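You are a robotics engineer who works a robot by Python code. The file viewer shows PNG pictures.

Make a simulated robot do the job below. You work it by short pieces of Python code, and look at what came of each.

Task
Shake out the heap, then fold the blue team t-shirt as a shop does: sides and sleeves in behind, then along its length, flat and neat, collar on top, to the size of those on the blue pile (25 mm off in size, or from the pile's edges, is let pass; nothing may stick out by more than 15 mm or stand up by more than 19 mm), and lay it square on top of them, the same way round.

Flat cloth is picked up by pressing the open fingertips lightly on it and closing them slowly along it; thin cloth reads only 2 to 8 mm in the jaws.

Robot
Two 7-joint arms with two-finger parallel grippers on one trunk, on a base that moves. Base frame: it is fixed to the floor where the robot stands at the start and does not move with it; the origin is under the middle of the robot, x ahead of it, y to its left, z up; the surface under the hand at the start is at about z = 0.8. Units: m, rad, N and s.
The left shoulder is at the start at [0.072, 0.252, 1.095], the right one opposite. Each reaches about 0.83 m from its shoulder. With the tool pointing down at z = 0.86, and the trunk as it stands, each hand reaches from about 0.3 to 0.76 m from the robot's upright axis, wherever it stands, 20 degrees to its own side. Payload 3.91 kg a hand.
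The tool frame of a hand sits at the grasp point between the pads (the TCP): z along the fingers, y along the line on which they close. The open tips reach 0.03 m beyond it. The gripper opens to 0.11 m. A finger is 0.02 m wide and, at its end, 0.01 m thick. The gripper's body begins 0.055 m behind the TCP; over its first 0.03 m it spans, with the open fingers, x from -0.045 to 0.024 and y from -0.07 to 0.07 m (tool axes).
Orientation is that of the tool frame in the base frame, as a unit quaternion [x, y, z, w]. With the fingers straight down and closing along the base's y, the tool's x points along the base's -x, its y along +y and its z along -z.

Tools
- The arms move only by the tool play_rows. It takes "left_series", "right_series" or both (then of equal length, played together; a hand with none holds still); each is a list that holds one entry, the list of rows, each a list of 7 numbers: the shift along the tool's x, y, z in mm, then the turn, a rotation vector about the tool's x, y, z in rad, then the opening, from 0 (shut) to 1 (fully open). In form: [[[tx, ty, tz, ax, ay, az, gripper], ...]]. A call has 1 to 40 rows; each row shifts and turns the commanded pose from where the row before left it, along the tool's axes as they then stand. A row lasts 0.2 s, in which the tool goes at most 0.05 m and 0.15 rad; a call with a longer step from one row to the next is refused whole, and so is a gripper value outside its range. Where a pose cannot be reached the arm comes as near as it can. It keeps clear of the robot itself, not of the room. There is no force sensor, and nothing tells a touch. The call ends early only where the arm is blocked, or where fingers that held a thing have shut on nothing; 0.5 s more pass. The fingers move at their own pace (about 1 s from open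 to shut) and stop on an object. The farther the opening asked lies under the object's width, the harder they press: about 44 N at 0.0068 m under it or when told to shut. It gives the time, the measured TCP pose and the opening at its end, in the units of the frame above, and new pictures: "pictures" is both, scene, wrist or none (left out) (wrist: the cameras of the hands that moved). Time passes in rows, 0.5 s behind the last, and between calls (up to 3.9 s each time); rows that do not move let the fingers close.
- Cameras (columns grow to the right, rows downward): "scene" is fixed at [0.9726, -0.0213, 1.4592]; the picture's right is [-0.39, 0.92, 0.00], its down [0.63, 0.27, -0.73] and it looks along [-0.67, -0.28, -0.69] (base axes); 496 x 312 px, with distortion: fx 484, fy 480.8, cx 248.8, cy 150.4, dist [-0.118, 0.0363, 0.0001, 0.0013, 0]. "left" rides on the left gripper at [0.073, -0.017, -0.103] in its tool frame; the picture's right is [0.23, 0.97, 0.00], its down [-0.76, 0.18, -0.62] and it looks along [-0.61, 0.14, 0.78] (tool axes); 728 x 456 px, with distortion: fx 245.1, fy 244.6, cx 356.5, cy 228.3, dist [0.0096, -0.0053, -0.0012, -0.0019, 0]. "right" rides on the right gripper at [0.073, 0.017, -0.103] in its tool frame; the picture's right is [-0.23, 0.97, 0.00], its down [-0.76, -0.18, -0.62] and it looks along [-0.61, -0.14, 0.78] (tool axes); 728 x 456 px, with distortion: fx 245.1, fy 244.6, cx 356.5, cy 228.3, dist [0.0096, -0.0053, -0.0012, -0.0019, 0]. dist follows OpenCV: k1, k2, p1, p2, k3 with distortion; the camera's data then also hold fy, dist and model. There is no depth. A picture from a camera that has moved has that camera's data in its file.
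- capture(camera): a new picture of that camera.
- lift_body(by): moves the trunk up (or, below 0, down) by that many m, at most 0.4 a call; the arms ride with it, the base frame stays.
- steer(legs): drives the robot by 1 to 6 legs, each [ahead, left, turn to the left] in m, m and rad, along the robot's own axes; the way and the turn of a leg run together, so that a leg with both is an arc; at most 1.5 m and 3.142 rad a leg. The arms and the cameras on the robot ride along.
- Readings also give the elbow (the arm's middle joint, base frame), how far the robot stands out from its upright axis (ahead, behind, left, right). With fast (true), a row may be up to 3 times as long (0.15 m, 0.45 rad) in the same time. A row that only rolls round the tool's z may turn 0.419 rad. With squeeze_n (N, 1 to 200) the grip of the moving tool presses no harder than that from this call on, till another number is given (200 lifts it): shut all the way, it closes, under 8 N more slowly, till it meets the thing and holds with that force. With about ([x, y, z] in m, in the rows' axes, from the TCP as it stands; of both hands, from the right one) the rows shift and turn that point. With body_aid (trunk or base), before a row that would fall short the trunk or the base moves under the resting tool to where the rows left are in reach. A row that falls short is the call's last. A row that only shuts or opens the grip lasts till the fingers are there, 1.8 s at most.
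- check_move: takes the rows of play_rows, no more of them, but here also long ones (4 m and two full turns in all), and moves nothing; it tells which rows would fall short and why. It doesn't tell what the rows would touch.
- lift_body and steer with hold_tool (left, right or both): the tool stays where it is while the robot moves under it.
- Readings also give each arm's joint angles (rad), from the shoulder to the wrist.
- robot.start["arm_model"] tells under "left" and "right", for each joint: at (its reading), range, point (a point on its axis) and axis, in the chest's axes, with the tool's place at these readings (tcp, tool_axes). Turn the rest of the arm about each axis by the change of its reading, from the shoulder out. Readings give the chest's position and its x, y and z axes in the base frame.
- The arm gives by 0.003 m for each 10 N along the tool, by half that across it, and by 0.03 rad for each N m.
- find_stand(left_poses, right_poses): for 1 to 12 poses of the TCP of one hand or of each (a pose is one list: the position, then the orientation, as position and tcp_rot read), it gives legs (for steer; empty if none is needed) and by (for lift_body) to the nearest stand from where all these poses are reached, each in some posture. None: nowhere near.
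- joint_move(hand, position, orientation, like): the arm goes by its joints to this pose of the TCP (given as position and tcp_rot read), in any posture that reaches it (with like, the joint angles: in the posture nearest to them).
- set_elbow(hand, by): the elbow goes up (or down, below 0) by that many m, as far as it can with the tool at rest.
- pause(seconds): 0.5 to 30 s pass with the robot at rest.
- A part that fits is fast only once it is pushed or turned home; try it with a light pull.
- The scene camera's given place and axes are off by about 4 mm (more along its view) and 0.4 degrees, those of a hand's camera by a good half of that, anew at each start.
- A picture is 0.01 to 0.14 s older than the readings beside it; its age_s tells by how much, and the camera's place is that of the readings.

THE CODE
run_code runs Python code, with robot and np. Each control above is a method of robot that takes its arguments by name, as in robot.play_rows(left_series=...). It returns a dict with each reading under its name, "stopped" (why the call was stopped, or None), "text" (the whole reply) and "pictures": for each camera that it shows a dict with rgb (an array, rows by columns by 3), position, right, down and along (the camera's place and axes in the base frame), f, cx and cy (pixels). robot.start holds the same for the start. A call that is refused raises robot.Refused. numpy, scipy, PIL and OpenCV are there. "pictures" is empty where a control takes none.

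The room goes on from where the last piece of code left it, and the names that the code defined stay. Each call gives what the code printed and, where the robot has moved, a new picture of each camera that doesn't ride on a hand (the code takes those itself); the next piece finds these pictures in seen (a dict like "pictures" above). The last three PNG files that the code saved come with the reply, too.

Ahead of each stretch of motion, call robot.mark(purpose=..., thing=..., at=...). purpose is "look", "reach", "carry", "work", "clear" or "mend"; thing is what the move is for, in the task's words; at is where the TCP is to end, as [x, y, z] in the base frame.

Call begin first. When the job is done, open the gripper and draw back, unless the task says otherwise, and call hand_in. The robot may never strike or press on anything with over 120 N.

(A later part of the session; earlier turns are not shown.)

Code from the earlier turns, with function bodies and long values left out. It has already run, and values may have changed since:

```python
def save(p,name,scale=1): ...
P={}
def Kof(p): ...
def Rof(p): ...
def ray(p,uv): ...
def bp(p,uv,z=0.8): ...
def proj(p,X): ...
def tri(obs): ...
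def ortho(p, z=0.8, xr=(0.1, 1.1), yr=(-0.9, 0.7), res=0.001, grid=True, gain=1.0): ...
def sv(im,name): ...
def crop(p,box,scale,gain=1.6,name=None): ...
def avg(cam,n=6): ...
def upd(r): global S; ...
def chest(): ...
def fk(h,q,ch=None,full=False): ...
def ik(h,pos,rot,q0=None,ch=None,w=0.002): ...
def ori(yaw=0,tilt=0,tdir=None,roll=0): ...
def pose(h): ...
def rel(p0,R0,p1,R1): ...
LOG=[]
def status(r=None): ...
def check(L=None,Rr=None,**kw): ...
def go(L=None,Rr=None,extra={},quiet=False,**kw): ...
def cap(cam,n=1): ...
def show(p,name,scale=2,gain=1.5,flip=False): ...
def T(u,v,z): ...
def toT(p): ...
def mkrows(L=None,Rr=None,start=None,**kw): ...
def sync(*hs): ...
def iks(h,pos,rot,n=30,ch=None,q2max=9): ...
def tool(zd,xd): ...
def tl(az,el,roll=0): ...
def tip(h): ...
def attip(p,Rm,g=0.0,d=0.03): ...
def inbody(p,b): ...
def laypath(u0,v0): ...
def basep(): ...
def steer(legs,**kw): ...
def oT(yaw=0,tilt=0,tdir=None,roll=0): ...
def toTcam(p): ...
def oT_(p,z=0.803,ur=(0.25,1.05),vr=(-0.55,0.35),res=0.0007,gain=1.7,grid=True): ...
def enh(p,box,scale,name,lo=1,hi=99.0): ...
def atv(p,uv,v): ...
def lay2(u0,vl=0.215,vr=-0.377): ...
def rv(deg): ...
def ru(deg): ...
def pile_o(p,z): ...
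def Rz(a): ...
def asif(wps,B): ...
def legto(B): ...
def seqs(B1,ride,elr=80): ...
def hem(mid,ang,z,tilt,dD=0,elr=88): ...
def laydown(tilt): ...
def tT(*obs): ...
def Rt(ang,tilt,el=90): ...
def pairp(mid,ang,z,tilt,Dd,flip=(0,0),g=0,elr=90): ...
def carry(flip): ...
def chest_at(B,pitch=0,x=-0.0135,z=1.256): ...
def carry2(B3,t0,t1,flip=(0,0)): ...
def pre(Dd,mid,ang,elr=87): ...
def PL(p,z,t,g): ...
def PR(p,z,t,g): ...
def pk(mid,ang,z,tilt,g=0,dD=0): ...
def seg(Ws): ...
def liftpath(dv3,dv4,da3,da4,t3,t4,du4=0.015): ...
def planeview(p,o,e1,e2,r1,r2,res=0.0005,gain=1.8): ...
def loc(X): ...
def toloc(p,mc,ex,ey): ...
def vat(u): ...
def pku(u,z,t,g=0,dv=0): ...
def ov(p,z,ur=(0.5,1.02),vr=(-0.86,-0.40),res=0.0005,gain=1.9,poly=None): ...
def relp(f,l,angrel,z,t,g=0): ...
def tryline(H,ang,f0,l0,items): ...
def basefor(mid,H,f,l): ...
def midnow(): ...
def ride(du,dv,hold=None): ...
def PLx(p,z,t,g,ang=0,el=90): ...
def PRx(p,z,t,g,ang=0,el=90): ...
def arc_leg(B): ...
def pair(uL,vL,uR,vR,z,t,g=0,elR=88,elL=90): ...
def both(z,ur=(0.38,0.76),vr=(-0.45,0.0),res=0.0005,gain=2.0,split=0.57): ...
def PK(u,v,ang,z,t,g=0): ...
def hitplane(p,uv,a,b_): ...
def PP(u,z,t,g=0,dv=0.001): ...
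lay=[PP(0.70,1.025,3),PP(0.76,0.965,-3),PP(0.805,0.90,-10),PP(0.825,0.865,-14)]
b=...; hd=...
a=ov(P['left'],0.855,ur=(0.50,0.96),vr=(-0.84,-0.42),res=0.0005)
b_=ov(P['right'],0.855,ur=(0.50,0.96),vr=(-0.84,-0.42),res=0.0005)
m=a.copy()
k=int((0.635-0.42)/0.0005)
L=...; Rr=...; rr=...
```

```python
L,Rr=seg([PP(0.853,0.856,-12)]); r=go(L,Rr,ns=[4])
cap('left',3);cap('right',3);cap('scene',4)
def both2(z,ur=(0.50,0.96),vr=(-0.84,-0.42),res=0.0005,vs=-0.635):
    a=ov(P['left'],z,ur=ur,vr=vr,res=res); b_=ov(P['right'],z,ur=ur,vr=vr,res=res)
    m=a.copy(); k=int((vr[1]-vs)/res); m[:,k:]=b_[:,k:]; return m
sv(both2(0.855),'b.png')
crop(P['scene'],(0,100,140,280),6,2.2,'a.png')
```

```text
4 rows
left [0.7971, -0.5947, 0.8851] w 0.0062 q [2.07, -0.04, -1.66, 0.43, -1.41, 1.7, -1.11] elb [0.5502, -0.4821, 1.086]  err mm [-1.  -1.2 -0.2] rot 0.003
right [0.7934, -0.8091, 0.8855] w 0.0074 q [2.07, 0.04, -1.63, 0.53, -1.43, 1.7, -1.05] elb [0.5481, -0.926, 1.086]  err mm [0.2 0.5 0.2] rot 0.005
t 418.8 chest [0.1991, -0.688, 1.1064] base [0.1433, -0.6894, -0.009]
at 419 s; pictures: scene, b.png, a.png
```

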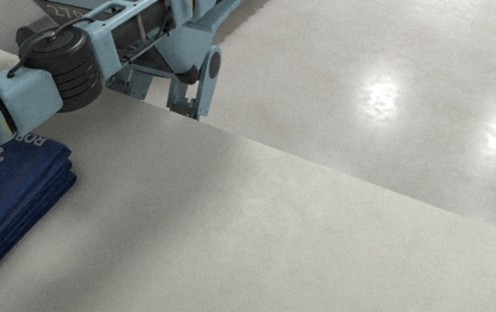

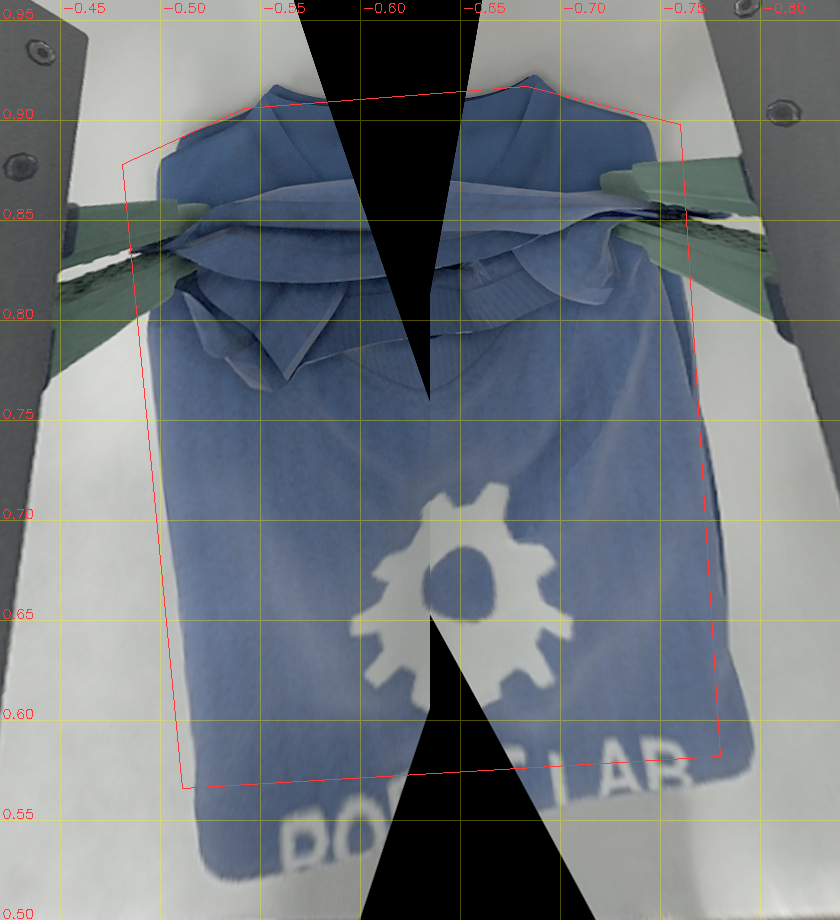

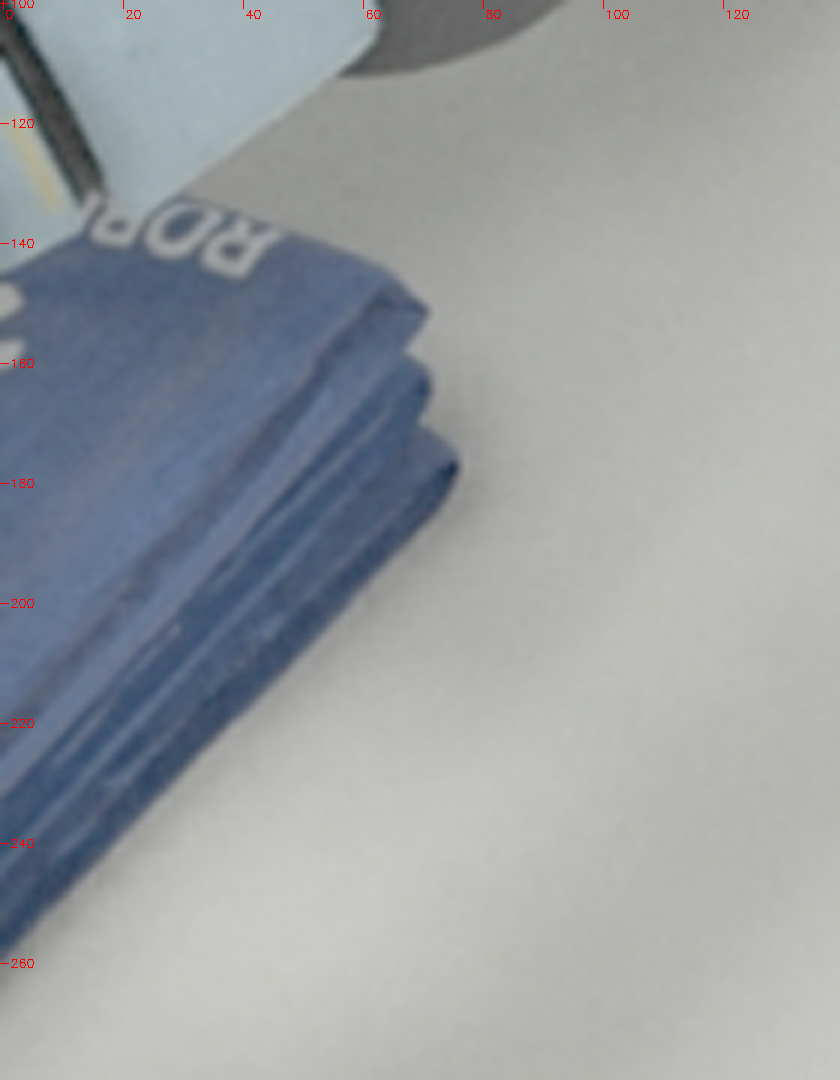

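```python
cap('left',6);cap('right',6);cap('scene',10)
crop(P['left'],(560,90,728,240),6,2.0,'b.png')
crop(P['right'],(0,90,168,250),6,2.0,'c.png')
crop(P['scene'],(0,115,90,185),12,2.2,'a.png')
```

```text
at 420 s; pictures: b.png, c.png, a.png
```

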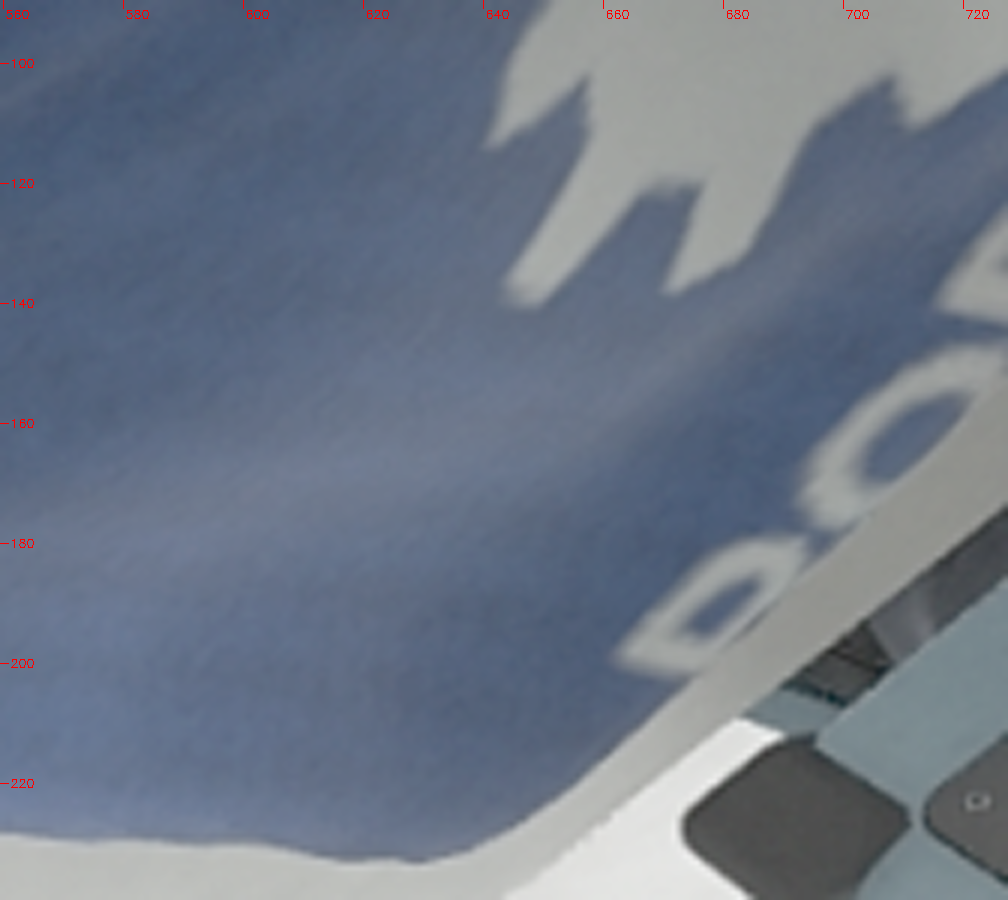

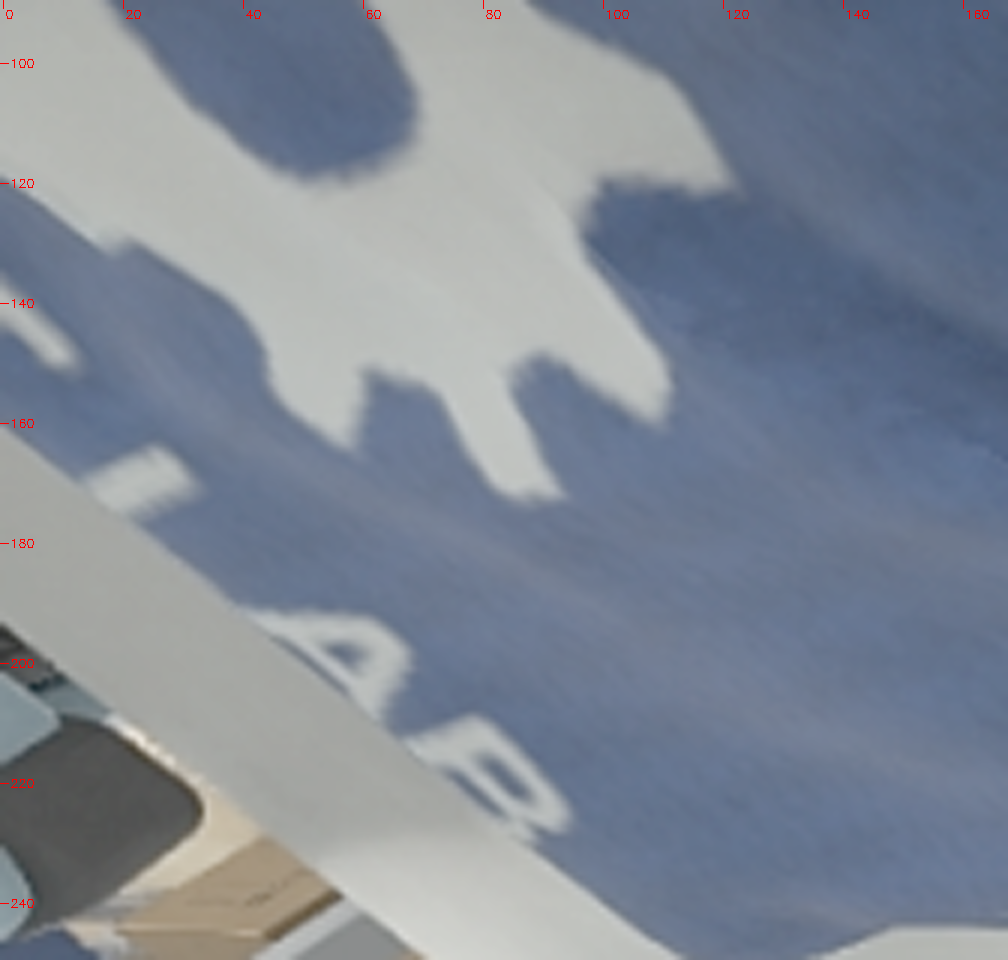

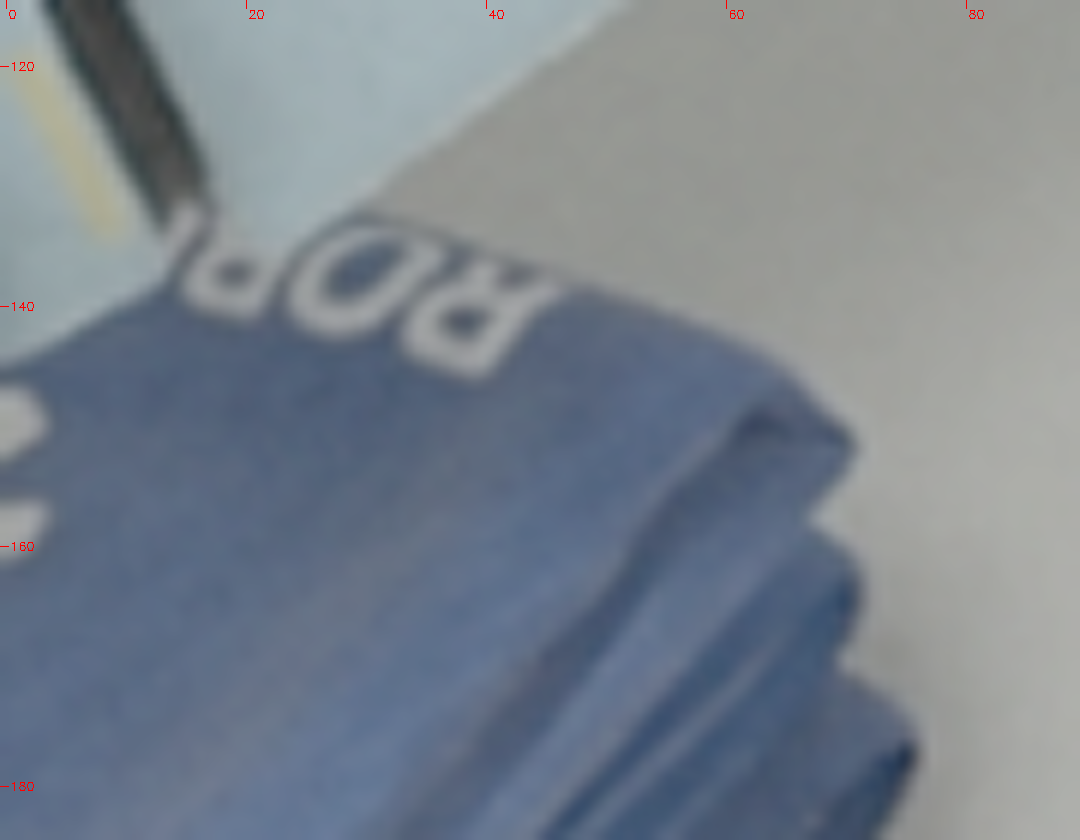

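```python
def trT(obs):
    X=tri(obs); X=X[0] if isinstance(X,tuple) else X
    return toT(X).round(4), [np.round(proj(p,np.array([X]))[0]-np.array(uv),1).tolist() for p,uv in obs]
for nm,l_,s_ in [('Rtop',(662,200),(39.5,146)),('Rhole',(680.5,192),(38.5,141.3)),('O',(711,161),(28.5,137.5)),('tooth1',(646.5,140),(3.5,158)),('tooth2',(676,135),(2.8,149.5))]:
    print(nm,trT([(P['left'],l_),(P['scene'],s_)]))
for uv,z in [((70.7,151.5),0.85),((64,144.5),0.87),((71,163),0.832)]:
    print(uv,z,toT(bp(P['scene'],[uv],z)[0]).round(4))
```

```text
Rtop (array([ 0.5934, -0.5633,  0.8719]), [[0.7, 0.0], [0.1, 0.2]])
Rhole (array([ 0.5858, -0.5734,  0.8732]), [[0.8, 0.0], [0.1, 0.2]])
O (array([ 0.5866, -0.5998,  0.8711]), [[2.6, -0.1], [0.3, 0.6]])
tooth1 (array([ 0.6499, -0.5982,  0.8642]), [[16.0, -1.0], [1.2, 3.8]])
tooth2 (array([ 0.6394, -0.6075,  0.8714]), [[19.7, -1.5], [1.6, 4.3]])
(70.7, 151.5) 0.85 [ 0.5615 -0.5228  0.85  ]
(64, 144.5) 0.87 [ 0.5669 -0.5278  0.87  ]
(71, 163) 0.832 [ 0.5728 -0.5176  0.832 ]
at 420 s; pictures: none, as the robot has not moved
```

```python
fin=[PP(0.862,0.853,-7,0.16),PP(0.89,0.851,2,0.16),PP(0.925,0.851,8,0.16),PP(0.905,0.90,12,0.2),PP(0.84,0.99,10,0.2)]
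L,Rr=seg(fin); rr=check(L,Rr,ns=[2,2,2,2,3])
robot.mark(purpose="clear",thing="folded blue t-shirt",at=[float(x) for x in fin[-1][1][0]])
if 'short' not in rr['text']:
    r=go(L,Rr,ns=[2,2,2,2,3])
    cap('left',4);cap('right',4);cap('scene',6)
    sv(both2(0.855),'a.png')
    show(P['left'],'b.png',1.6,2.0)
    show(P['right'],'c.png',1.6,2.0)
```

```text
11 rows: every row is in reach
11 rows
left [0.7733, -0.594, 1.0192] w 0.0204 q [2.37, 0.32, -1.68, 1.25, -1.46, 1.52, -0.65] elb [0.5349, -0.364, 1.1791]  err mm [-0.3 -0.9 -0.3] rot 0.005
right [0.7681, -0.8094, 1.0197] w 0.0205 q [2.35, 0.36, -1.64, 1.28, -1.49, 1.56, -0.62] elb [0.526, -1.0331, 1.1731]  err mm [-0.6 -0.5  0.2] rot 0.003
t 423.4 chest [0.1999, -0.688, 1.1043] base [0.1433, -0.6894, -0.009]
at 423 s; pictures: scene, a.png, b.png, c.png
```

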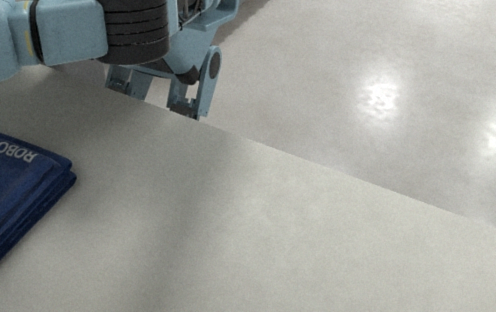

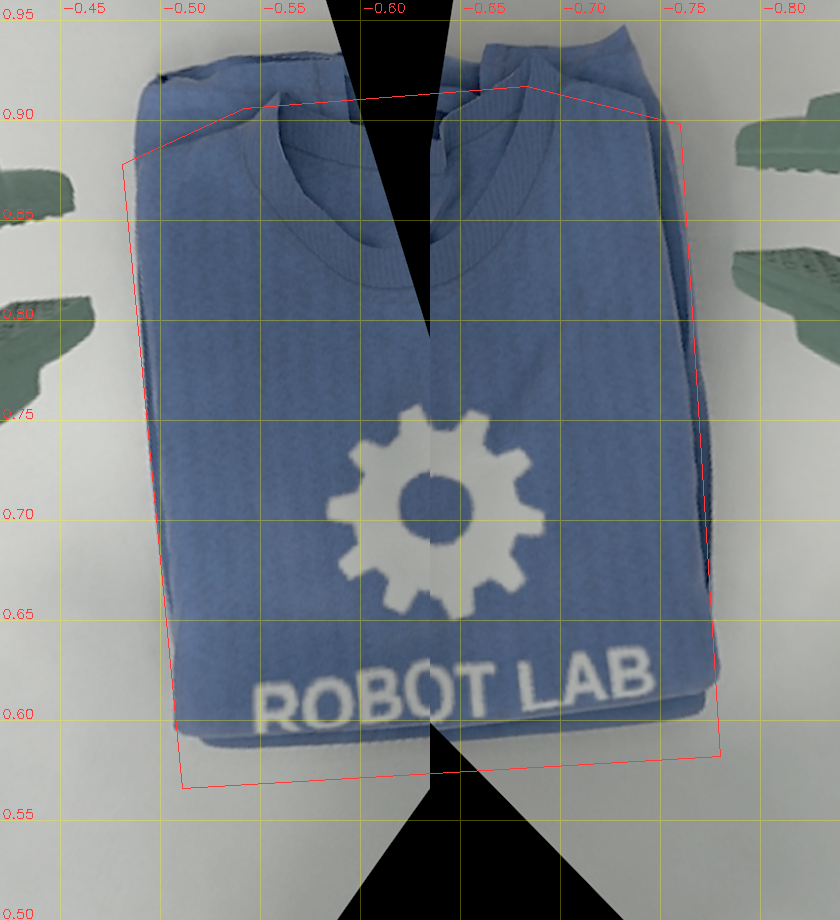

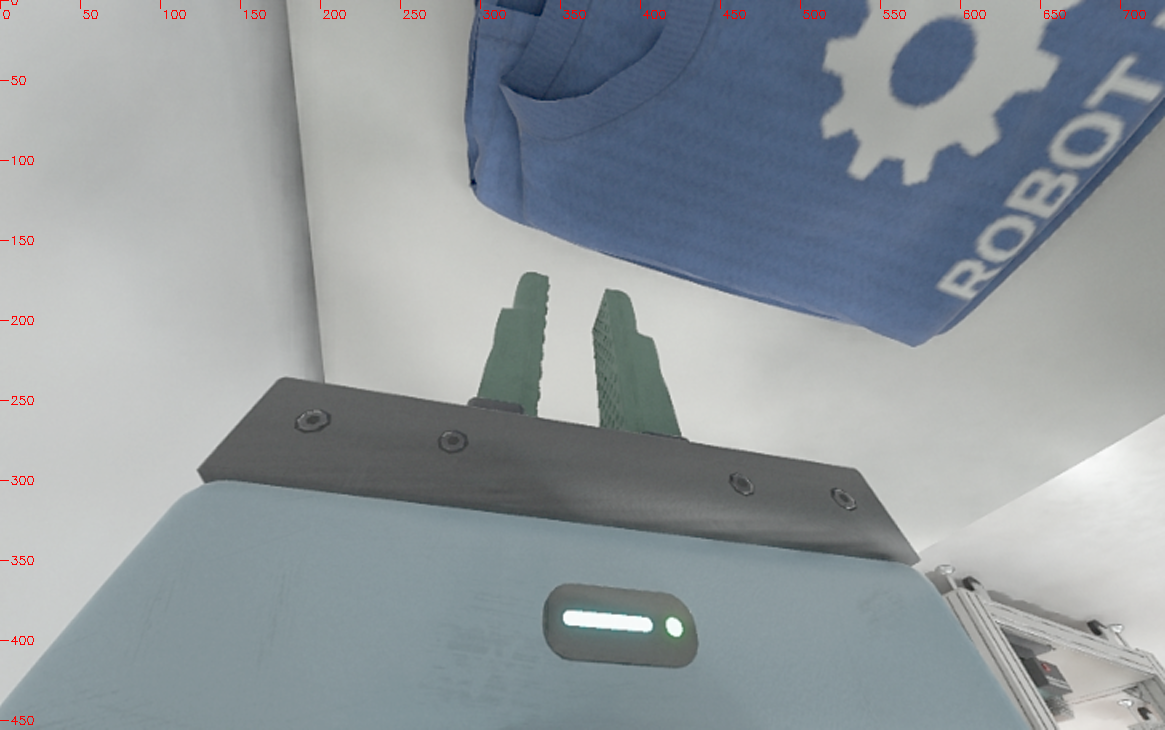

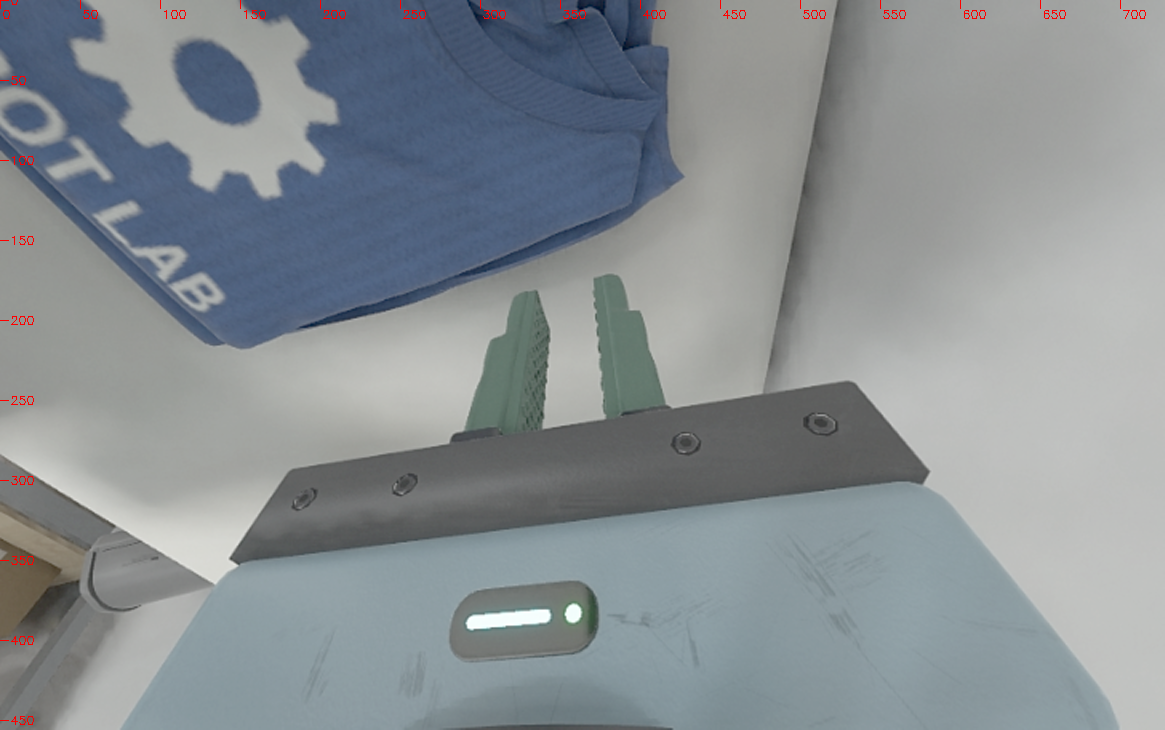

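```python
cap('left',8);cap('right',8);cap('scene',10)
PL1,PR1,PS1=P['left'],P['right'],P['scene']
crop(PL1,(270,0,460,170),6,2.2,'b.png')
crop(PR1,(260,0,450,170),6,2.2,'c.png')
crop(PS1,(0,115,110,270),7,2.2,'a.png')
print(toT(np.array(PL1['position'])),toT(np.array(PR1['position'])))
```

```text
[ 0.83088595 -0.59007439  1.1231    ] [ 0.83652356 -0.65905161  1.124     ]
at 423 s; pictures: b.png, c.png, a.png
```

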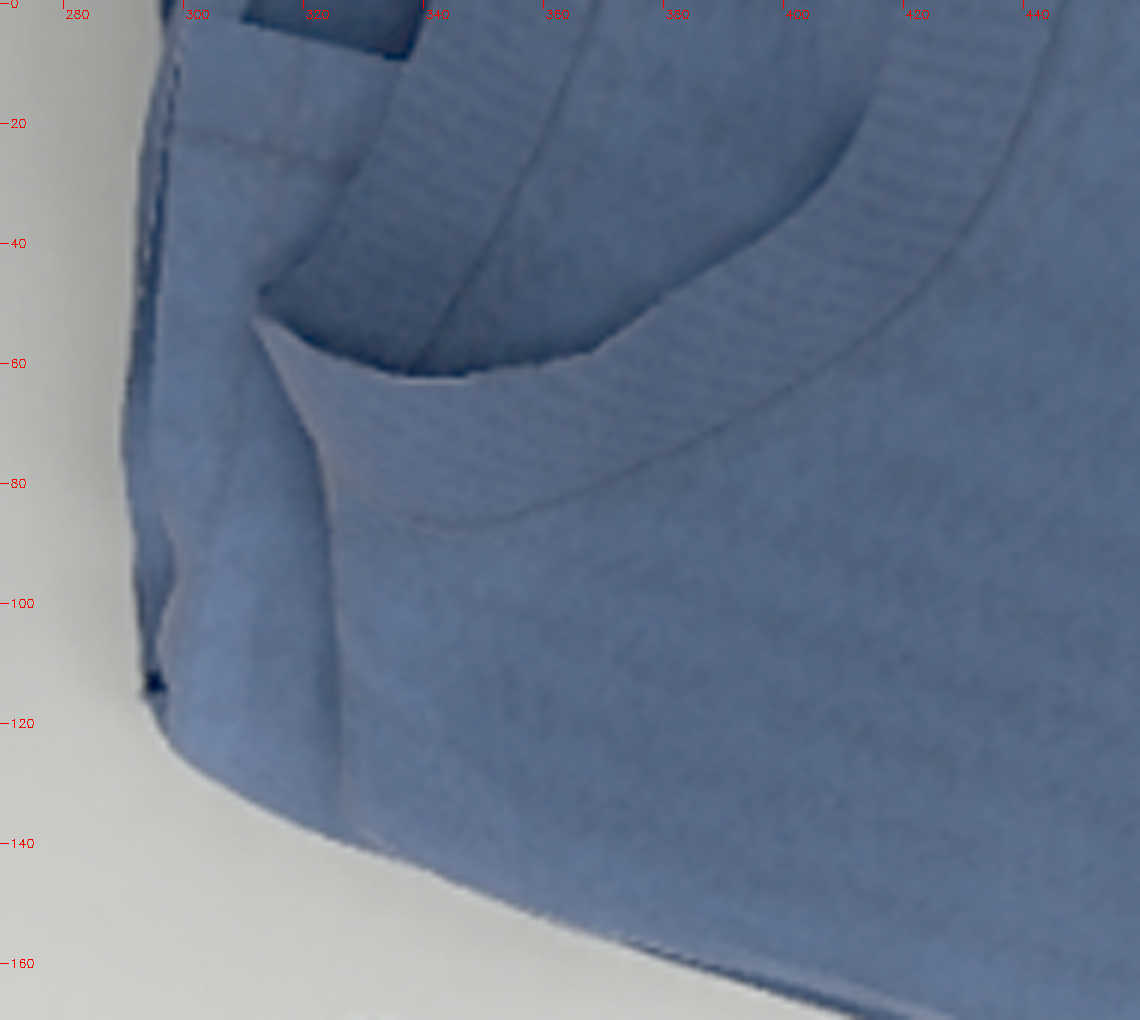

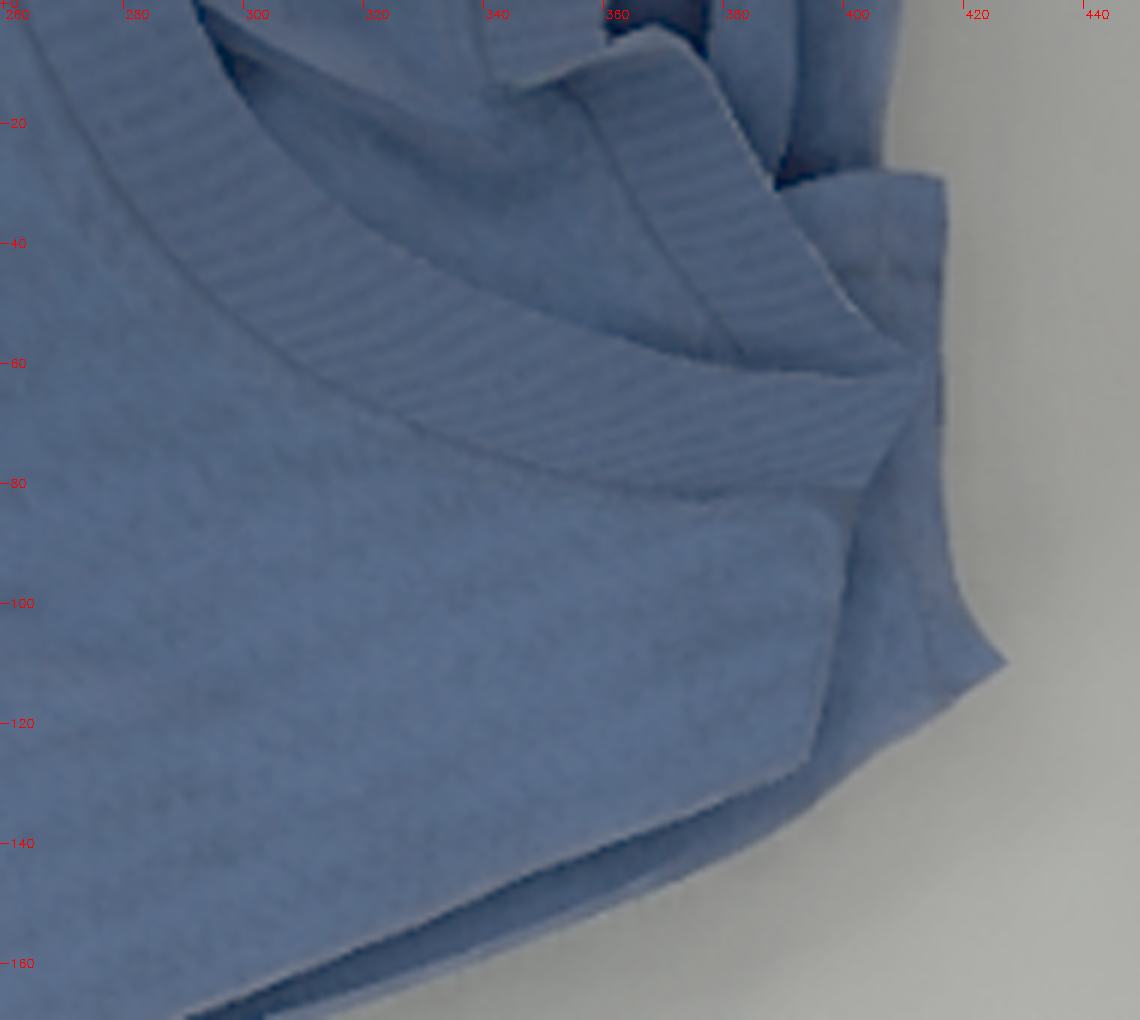

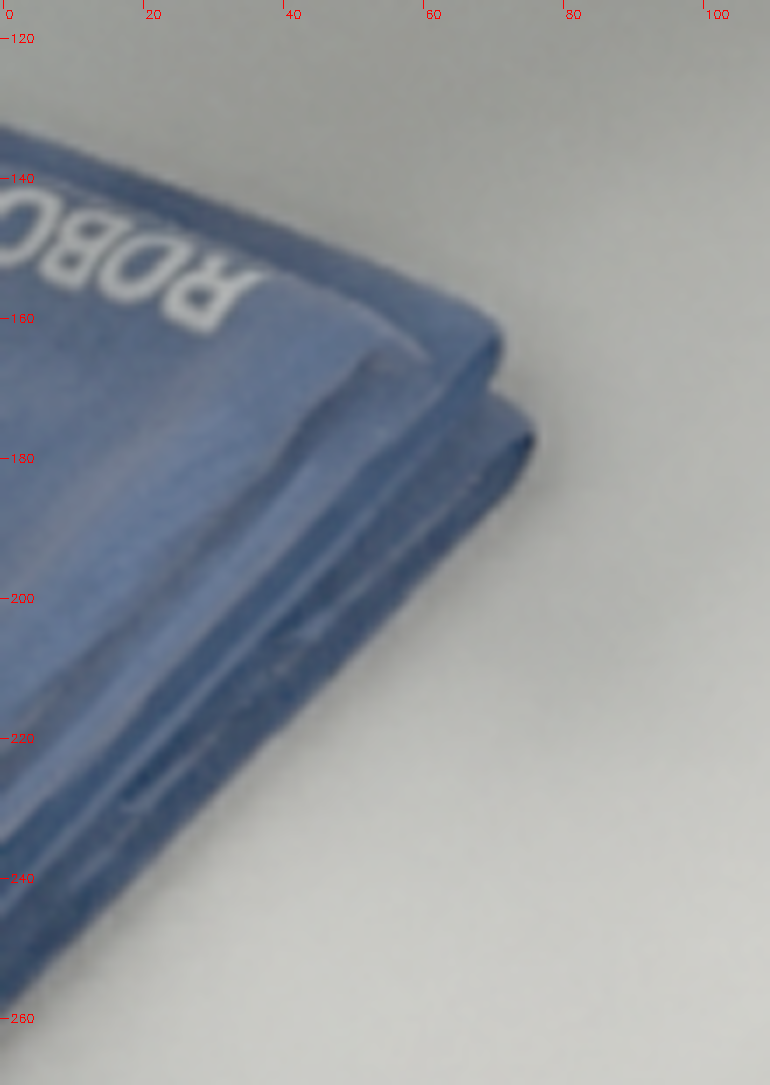

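```python
def ncc_h(pa,pb,u,v,half=0.02,zs=np.arange(0.825,0.89,0.001),res=0.001):
    out=[]
    for z in zs:
        a=oT_(pa,z,(u-half,u+half),(v-half,v+half),res,1.0,False).astype(float); b_=oT_(pb,z,(u-half,u+half),(v-half,v+half),res,1.0,False).astype(float)
        m=(a.sum(2)>20)&(b_.sum(2)>20)
        if m.mean()<0.6: out.append(-1); continue
        x=a.mean(2)[m]; y=b_.mean(2)[m]; x-=x.mean(); y-=y.mean()
        out.append(x@y/np.sqrt((x@x)*(y@y)+1e-9))
    k=int(np.argmax(out)); return round(float(zs[k]),3),round(out[k],2)
for u,v in [(0.612,-0.56),(0.612,-0.58),(0.614,-0.60),(0.616,-0.62)]: print('left-scene',u,v,ncc_h(PL1,PS1,u,v))
for u,v in [(0.616,-0.62),(0.618,-0.65),(0.66,-0.635),(0.705,-0.637),(0.745,-0.635)]: print('left-right',u,v,ncc_h(PL1,PR1,u,v))
for uv,z in [((61,166),0.843),((53,163),0.858)]: print(uv,toT(bp(PS1,[uv],z)[0]).round(4))
for nm,p,uv in [('Lneck',PL1,(311,51)),('Lsh',PL1,(327,137)),('Lsh mid',PL1,(325,105)),('Lhem',PL1,(293,115)),('Rneck',PR1,(413,60)),('Rsh',PR1,(394,126)),('Rsh mid',PR1,(399,100)),('Rhem',PR1,(427,110))]:
    print(nm,[toT(bp(p,[uv],z)[0]).round(4).tolist() for z in (0.835,0.85)])
```

```text
left-scene 0.612 -0.56 (0.873, np.float64(0.4))
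left-scene 0.612 -0.58 (0.872, np.float64(0.43))
left-scene 0.614 -0.6 (0.838, np.float64(0.6))
left-scene 0.616 -0.62 (0.826, np.float64(0.73))
left-right 0.616 -0.62 (0.853, np.float64(0.6))
left-right 0.618 -0.65 (0.855, np.float64(0.67))
left-right 0.66 -0.635 (0.853, np.float64(0.92))
left-right 0.705 -0.637 (0.844, np.float64(0.87))
left-right 0.745 -0.635 (0.847, np.float64(0.93))
(61, 166) [ 0.5946 -0.5183  0.843 ]
(53, 163) [ 0.6052 -0.5225  0.858 ]
Lneck [[0.9214, -0.5579, 0.835], [0.9167, -0.5596, 0.85]]
Lsh [[0.8863, -0.4831, 0.835], [0.8834, -0.4886, 0.85]]
Lsh mid [[0.8967, -0.5157, 0.835], [0.8932, -0.5195, 0.85]]
Lhem [[0.93, -0.4925, 0.835], [0.9249, -0.4976, 0.85]]
Rneck [[0.9409, -0.6868, 0.835], [0.9355, -0.6853, 0.85]]
Rsh [[0.916, -0.7462, 0.835], [0.9118, -0.7417, 0.85]]
Rsh mid [[0.9238, -0.7203, 0.835], [0.9193, -0.7171, 0.85]]
Rhem [[0.9558, -0.7372, 0.835], [0.9496, -0.7332, 0.85]]
at 423 s; pictures: none, as the robot has not moved
```

```python
crop(PL1,(560,40,728,230),6,2.0,'b.png')
crop(PS1,(0,125,80,185),14,2.2,'a.png')
print(trT([(PL1,(586.5,180)),(PS1,(30.5,162))]))
print(trT([(PL1,(603,187.5)),(PS1,(37.5,153))]))
```

```text
(array([ 0.6294, -0.5492,  0.8707]), [[-1.4, -0.5], [0.2, -0.7]])
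(array([ 0.6113, -0.5494,  0.8747]), [[1.3, 0.4], [-0.1, 0.5]])
at 423 s; pictures: b.png, a.png
```

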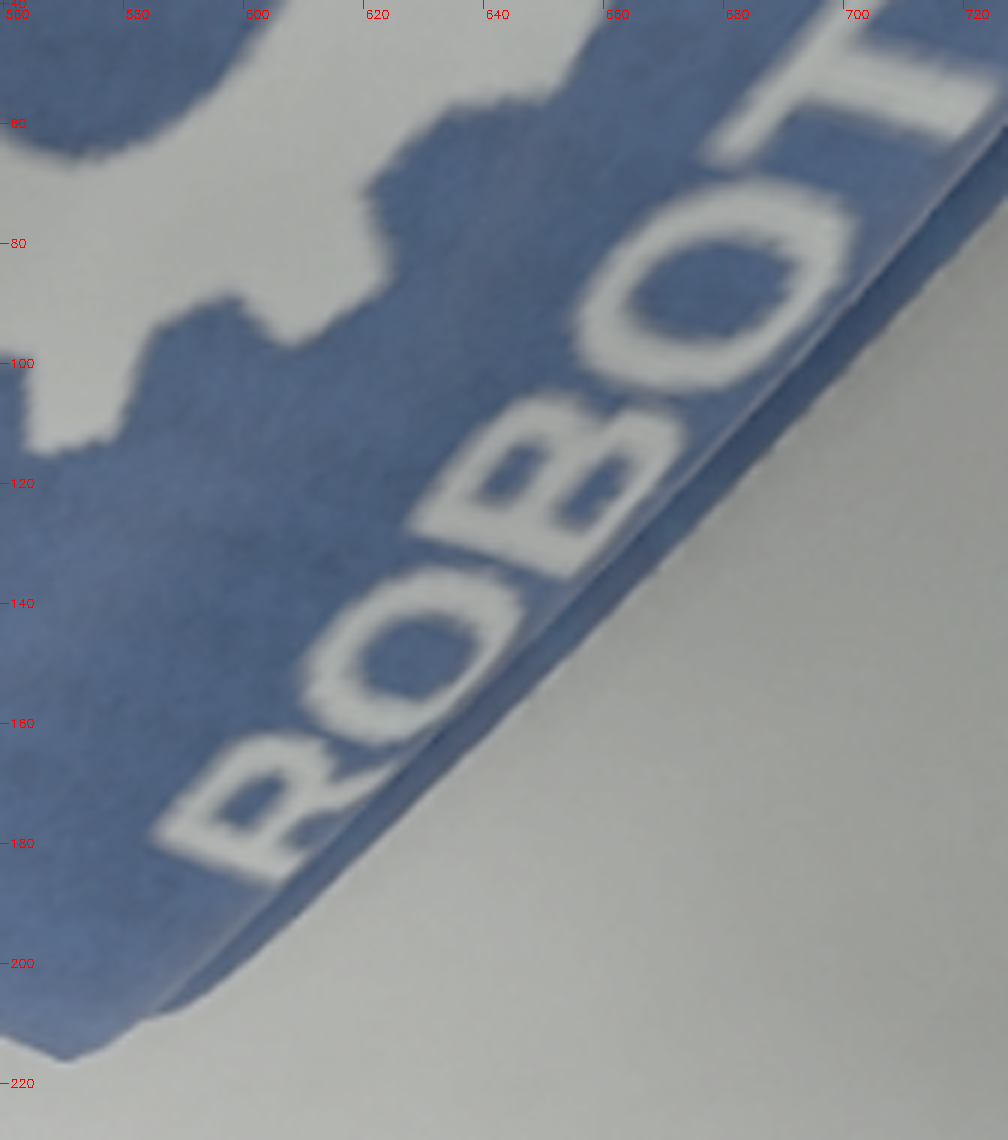

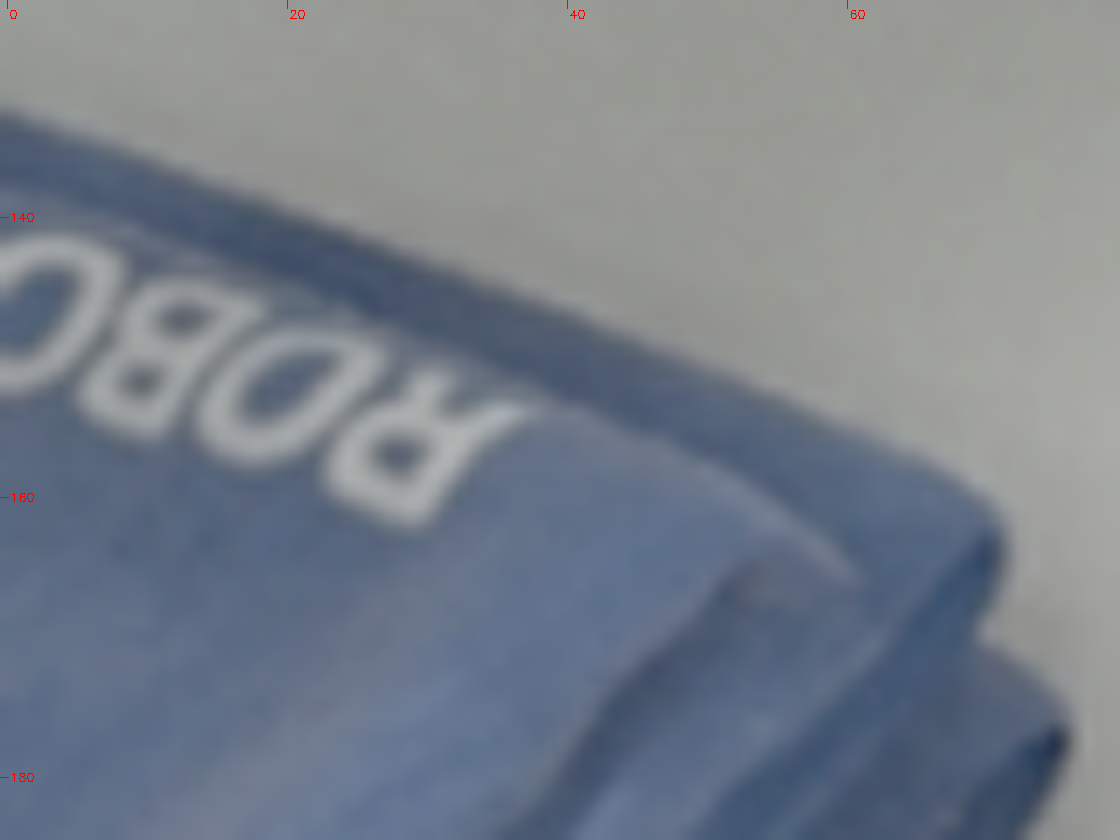

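```python
ls=[(i,l[0],l[1]) for i,l in enumerate(LOG) if l[1]>400]; print(ls)
pl=[l[2] for l in LOG if l[0]=='left' and 406<l[1]<410][-1]; ps=[l[2] for l in LOG if l[0]=='scene' and 406<l[1]<410][-1]; pr=[l[2] for l in LOG if l[0]=='right' and 406<l[1]<410][-1]
crop(pl,(290,0,380,110),9,2.0,'b.png')
crop(ps,(0,135,80,195),14,2.2,'a.png')
```

```text
[(278, 'left', 406.4), (279, 'right', 406.4), (280, 'scene', 406.4), (281, 'left', 406.4), (282, 'right', 406.4), (283, 'scene', 406.4), (284, 'left', 412.7), (285, 'right', 412.7), (286, 'scene', 412.7), (287, 'left', 416.0), (288, 'right', 416.0), (289, 'scene', 416.0), (290, 'left', 418.8), (291, 'right', 418.8), (292, 'scene', 418.8), (293, 'left', 418.8), (294, 'right', 418.8), (295, 'scene', 418.8), (296, 'left', 423.4), (297, 'right', 423.4), (298, 'scene', 423.4), (299, 'left', 423.4), (300, 'right', 423.4), (301, 'scene', 423.4)]
at 423 s; pictures: b.png, a.png
```

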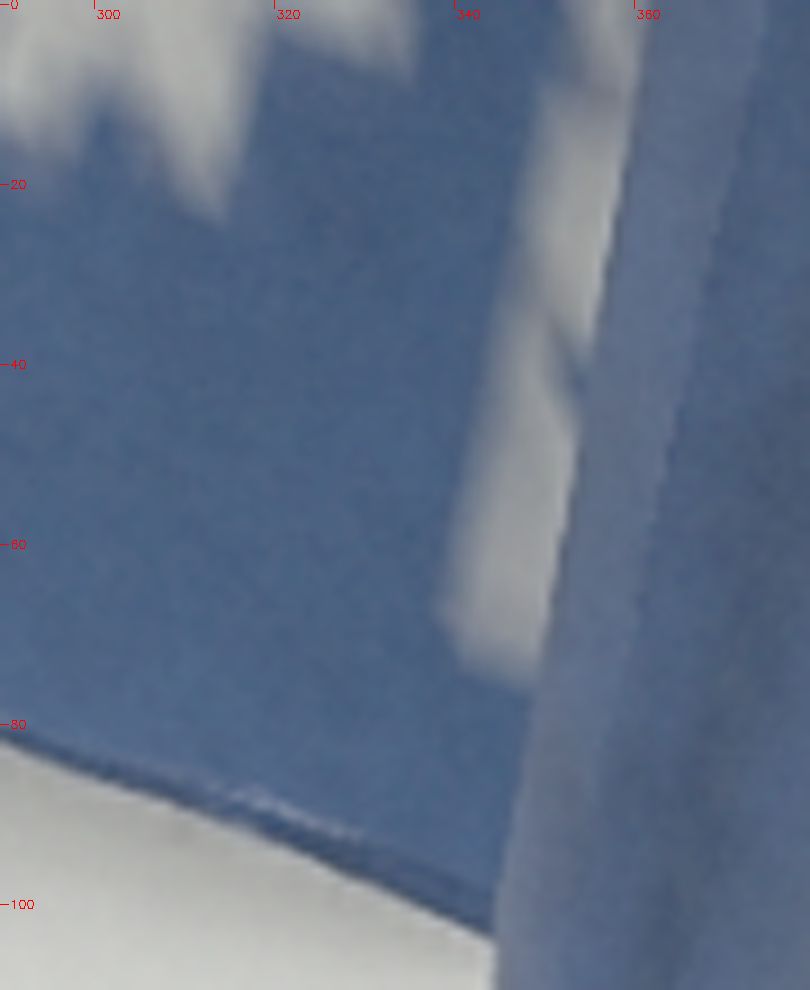

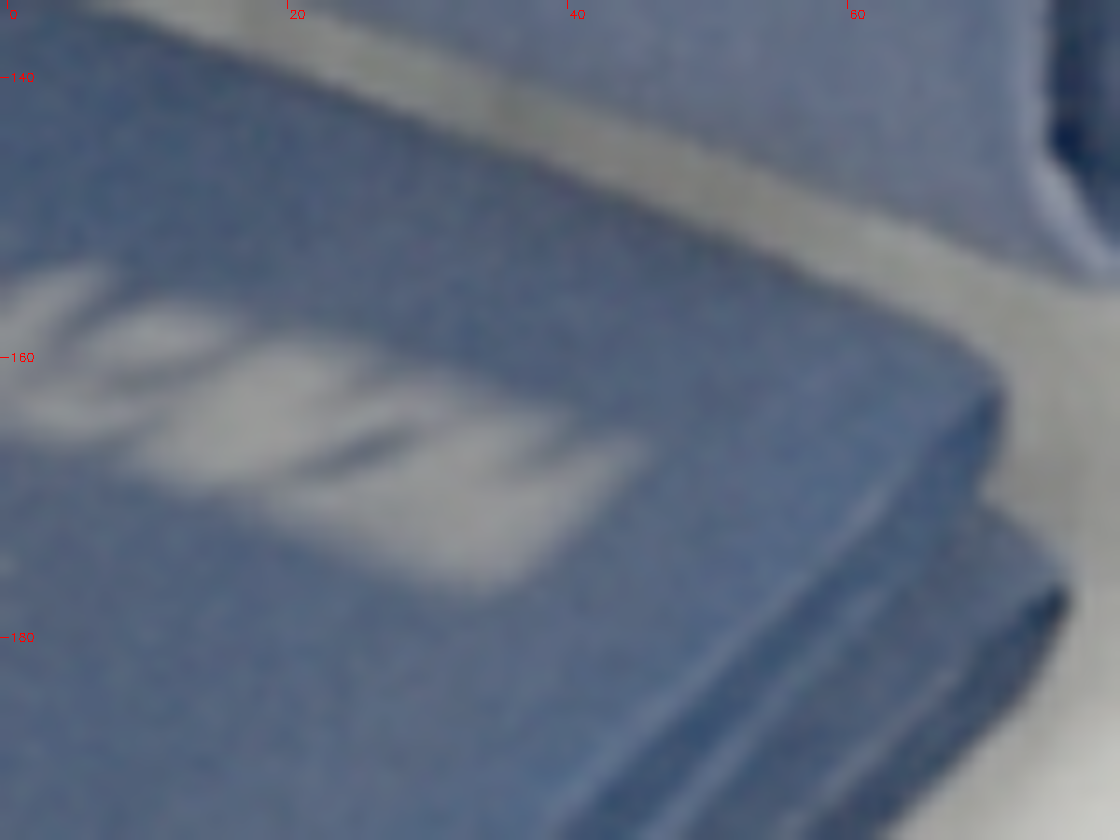

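```python
print(trT([(pl,(340,72)),(ps,(35,177))]))
print(trT([(pl,(353,38)),(ps,(25,167))]))
# letters of the laid shirt, seen by left, right and scene
for nm,l_,s_ in [('R hole',(600,174),(29.5,157.3)),('O1',(629,150),(20,152.7)),('B top',(645,119),(9.8,152.3)),('B bot',(657,123.5),(13,147))]:
    print(nm,trT([(PL1,l_),(PS1,s_)]))
crop(PR1,(0,20,168,230),5.5,2.0,'c.png')
```

```text
(array([ 0.6331, -0.5438,  0.8374]), [[-1.4, -2.1], [1.9, -0.4]])
(array([ 0.6245, -0.5865,  0.834 ]), [[0.1, 0.3], [-0.2, 0.0]])
R hole (array([ 0.6232, -0.5583,  0.8716]), [[-0.2, -0.1], [0.0, -0.1]])
O1 (array([ 0.6223, -0.5836,  0.8723]), [[-1.9, -0.5], [0.2, -0.7]])
B top (array([ 0.6283, -0.6071,  0.8672]), [[-1.4, -0.3], [0.1, -0.5]])
B bot (array([ 0.6188, -0.6076,  0.8711]), [[0.4, 0.0], [-0.0, 0.1]])
at 423 s; pictures: c.png
```

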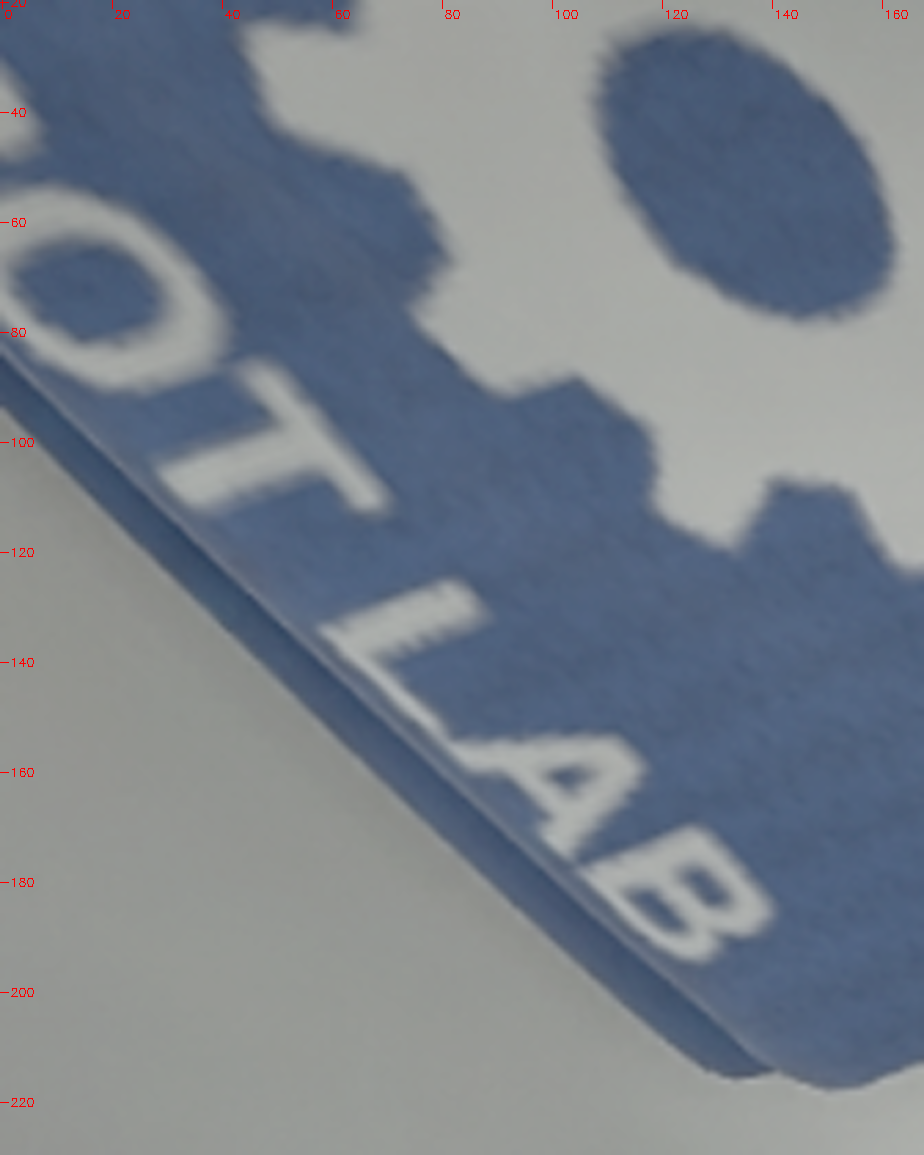

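```python
def SH(pl_,pr_,zl,zr,t,g,angL=-80,angR=-92,sp=3):
    return PLx(pl_,zl,t,g,angL,90-sp),PRx(pr_,zr,t,g,angR,90+sp)
# shoulder edge directions: left runs from (0.883,-0.489) to (0.897,-0.535); right from (0.924,-0.70) to (0.912,-0.742)
gL=np.array([0.884,-0.512]); gR=np.array([0.911,-0.723])
for Bq in [None,(b[0]+0.024,b[1]+0.002,hd)]:
  for t0,t1 in [(2,12),(5,16)]:
    W=[SH(gL,gR,0.89,0.89,t0+3,0.24),SH(gL,gR,0.843,0.843,t0,0.24),SH(gL-[0.011,0],gR-[0.011,0],0.843,0.843,t0,0),SH(gL+[0.005,0.003],gR+[0.0,-0.005],0.89,0.89,t1,0),SH(gL+[0.024,0.006],gR+[0.014,-0.011],0.856,0.856,t1,0),SH(gL+[0.04,0.006],gR+[0.03,-0.011],0.862,0.862,t1+4,0.16)]
    L,Rr=seg(W)
    if Bq: L,Rr=asif(L,Bq),asif(Rr,Bq)
    print(Bq,t0,t1,end=' '); rr=check(L,Rr,ns=[3,2,2,2,2,2])
```

```text
None 2 12 13 rows: every row is in reach
None 5 16 13 rows: every row is in reach
(np.float64(0.23242235258003724), np.float64(-0.6705187602922336), np.float64(4.984732817638163)) 2 12 13 rows: every row is in reach
(np.float64(0.23242235258003724), np.float64(-0.6705187602922336), np.float64(4.984732817638163)) 5 16 13 rows: every row is in reach
at 423 s; pictures: scene
```

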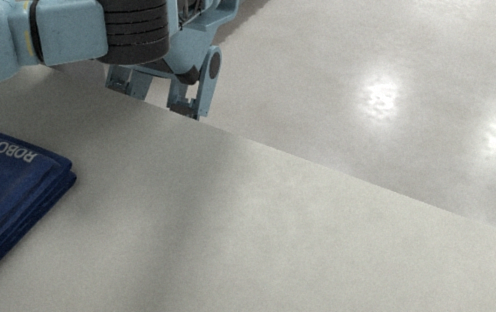

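```python
W=[SH(gL,gR,0.885,0.885,3,0.24)]
robot.mark(purpose="mend",thing="shoulders of the folded blue t-shirt",at=[float(x) for x in SH(gL,gR,0.843,0.843,2,0.24)[1][0]])
L,Rr=seg(W); r=go(L,Rr,ns=[4])
cap('left',8);cap('right',8)
PL2,PR2=P['left'],P['right']
crop(PL2,(250,0,480,230),4.5,2.2,'b.png')
crop(PR2,(250,0,480,230),4.5,2.2,'c.png')
```

```text
4 rows
left [0.8287, -0.5935, 0.9138] w 0.0263 q [2.16, 0.13, -1.69, 0.76, -1.44, 1.47, -0.86] elb [0.5539, -0.426, 1.111]  err mm [-0.5 -0.6 -1.1] rot 0.004
right [0.8363, -0.809, 0.9149] w 0.0265 q [2.14, 0.12, -1.65, 0.69, -1.48, 1.48, -0.89] elb [0.548, -0.9551, 1.1059]  err mm [ 0.6 -0.7 -0. ] rot 0.002
t 425.0 chest [0.2001, -0.688, 1.1043] base [0.1433, -0.6894, -0.009]
at 425 s; pictures: scene, b.png, c.png
```

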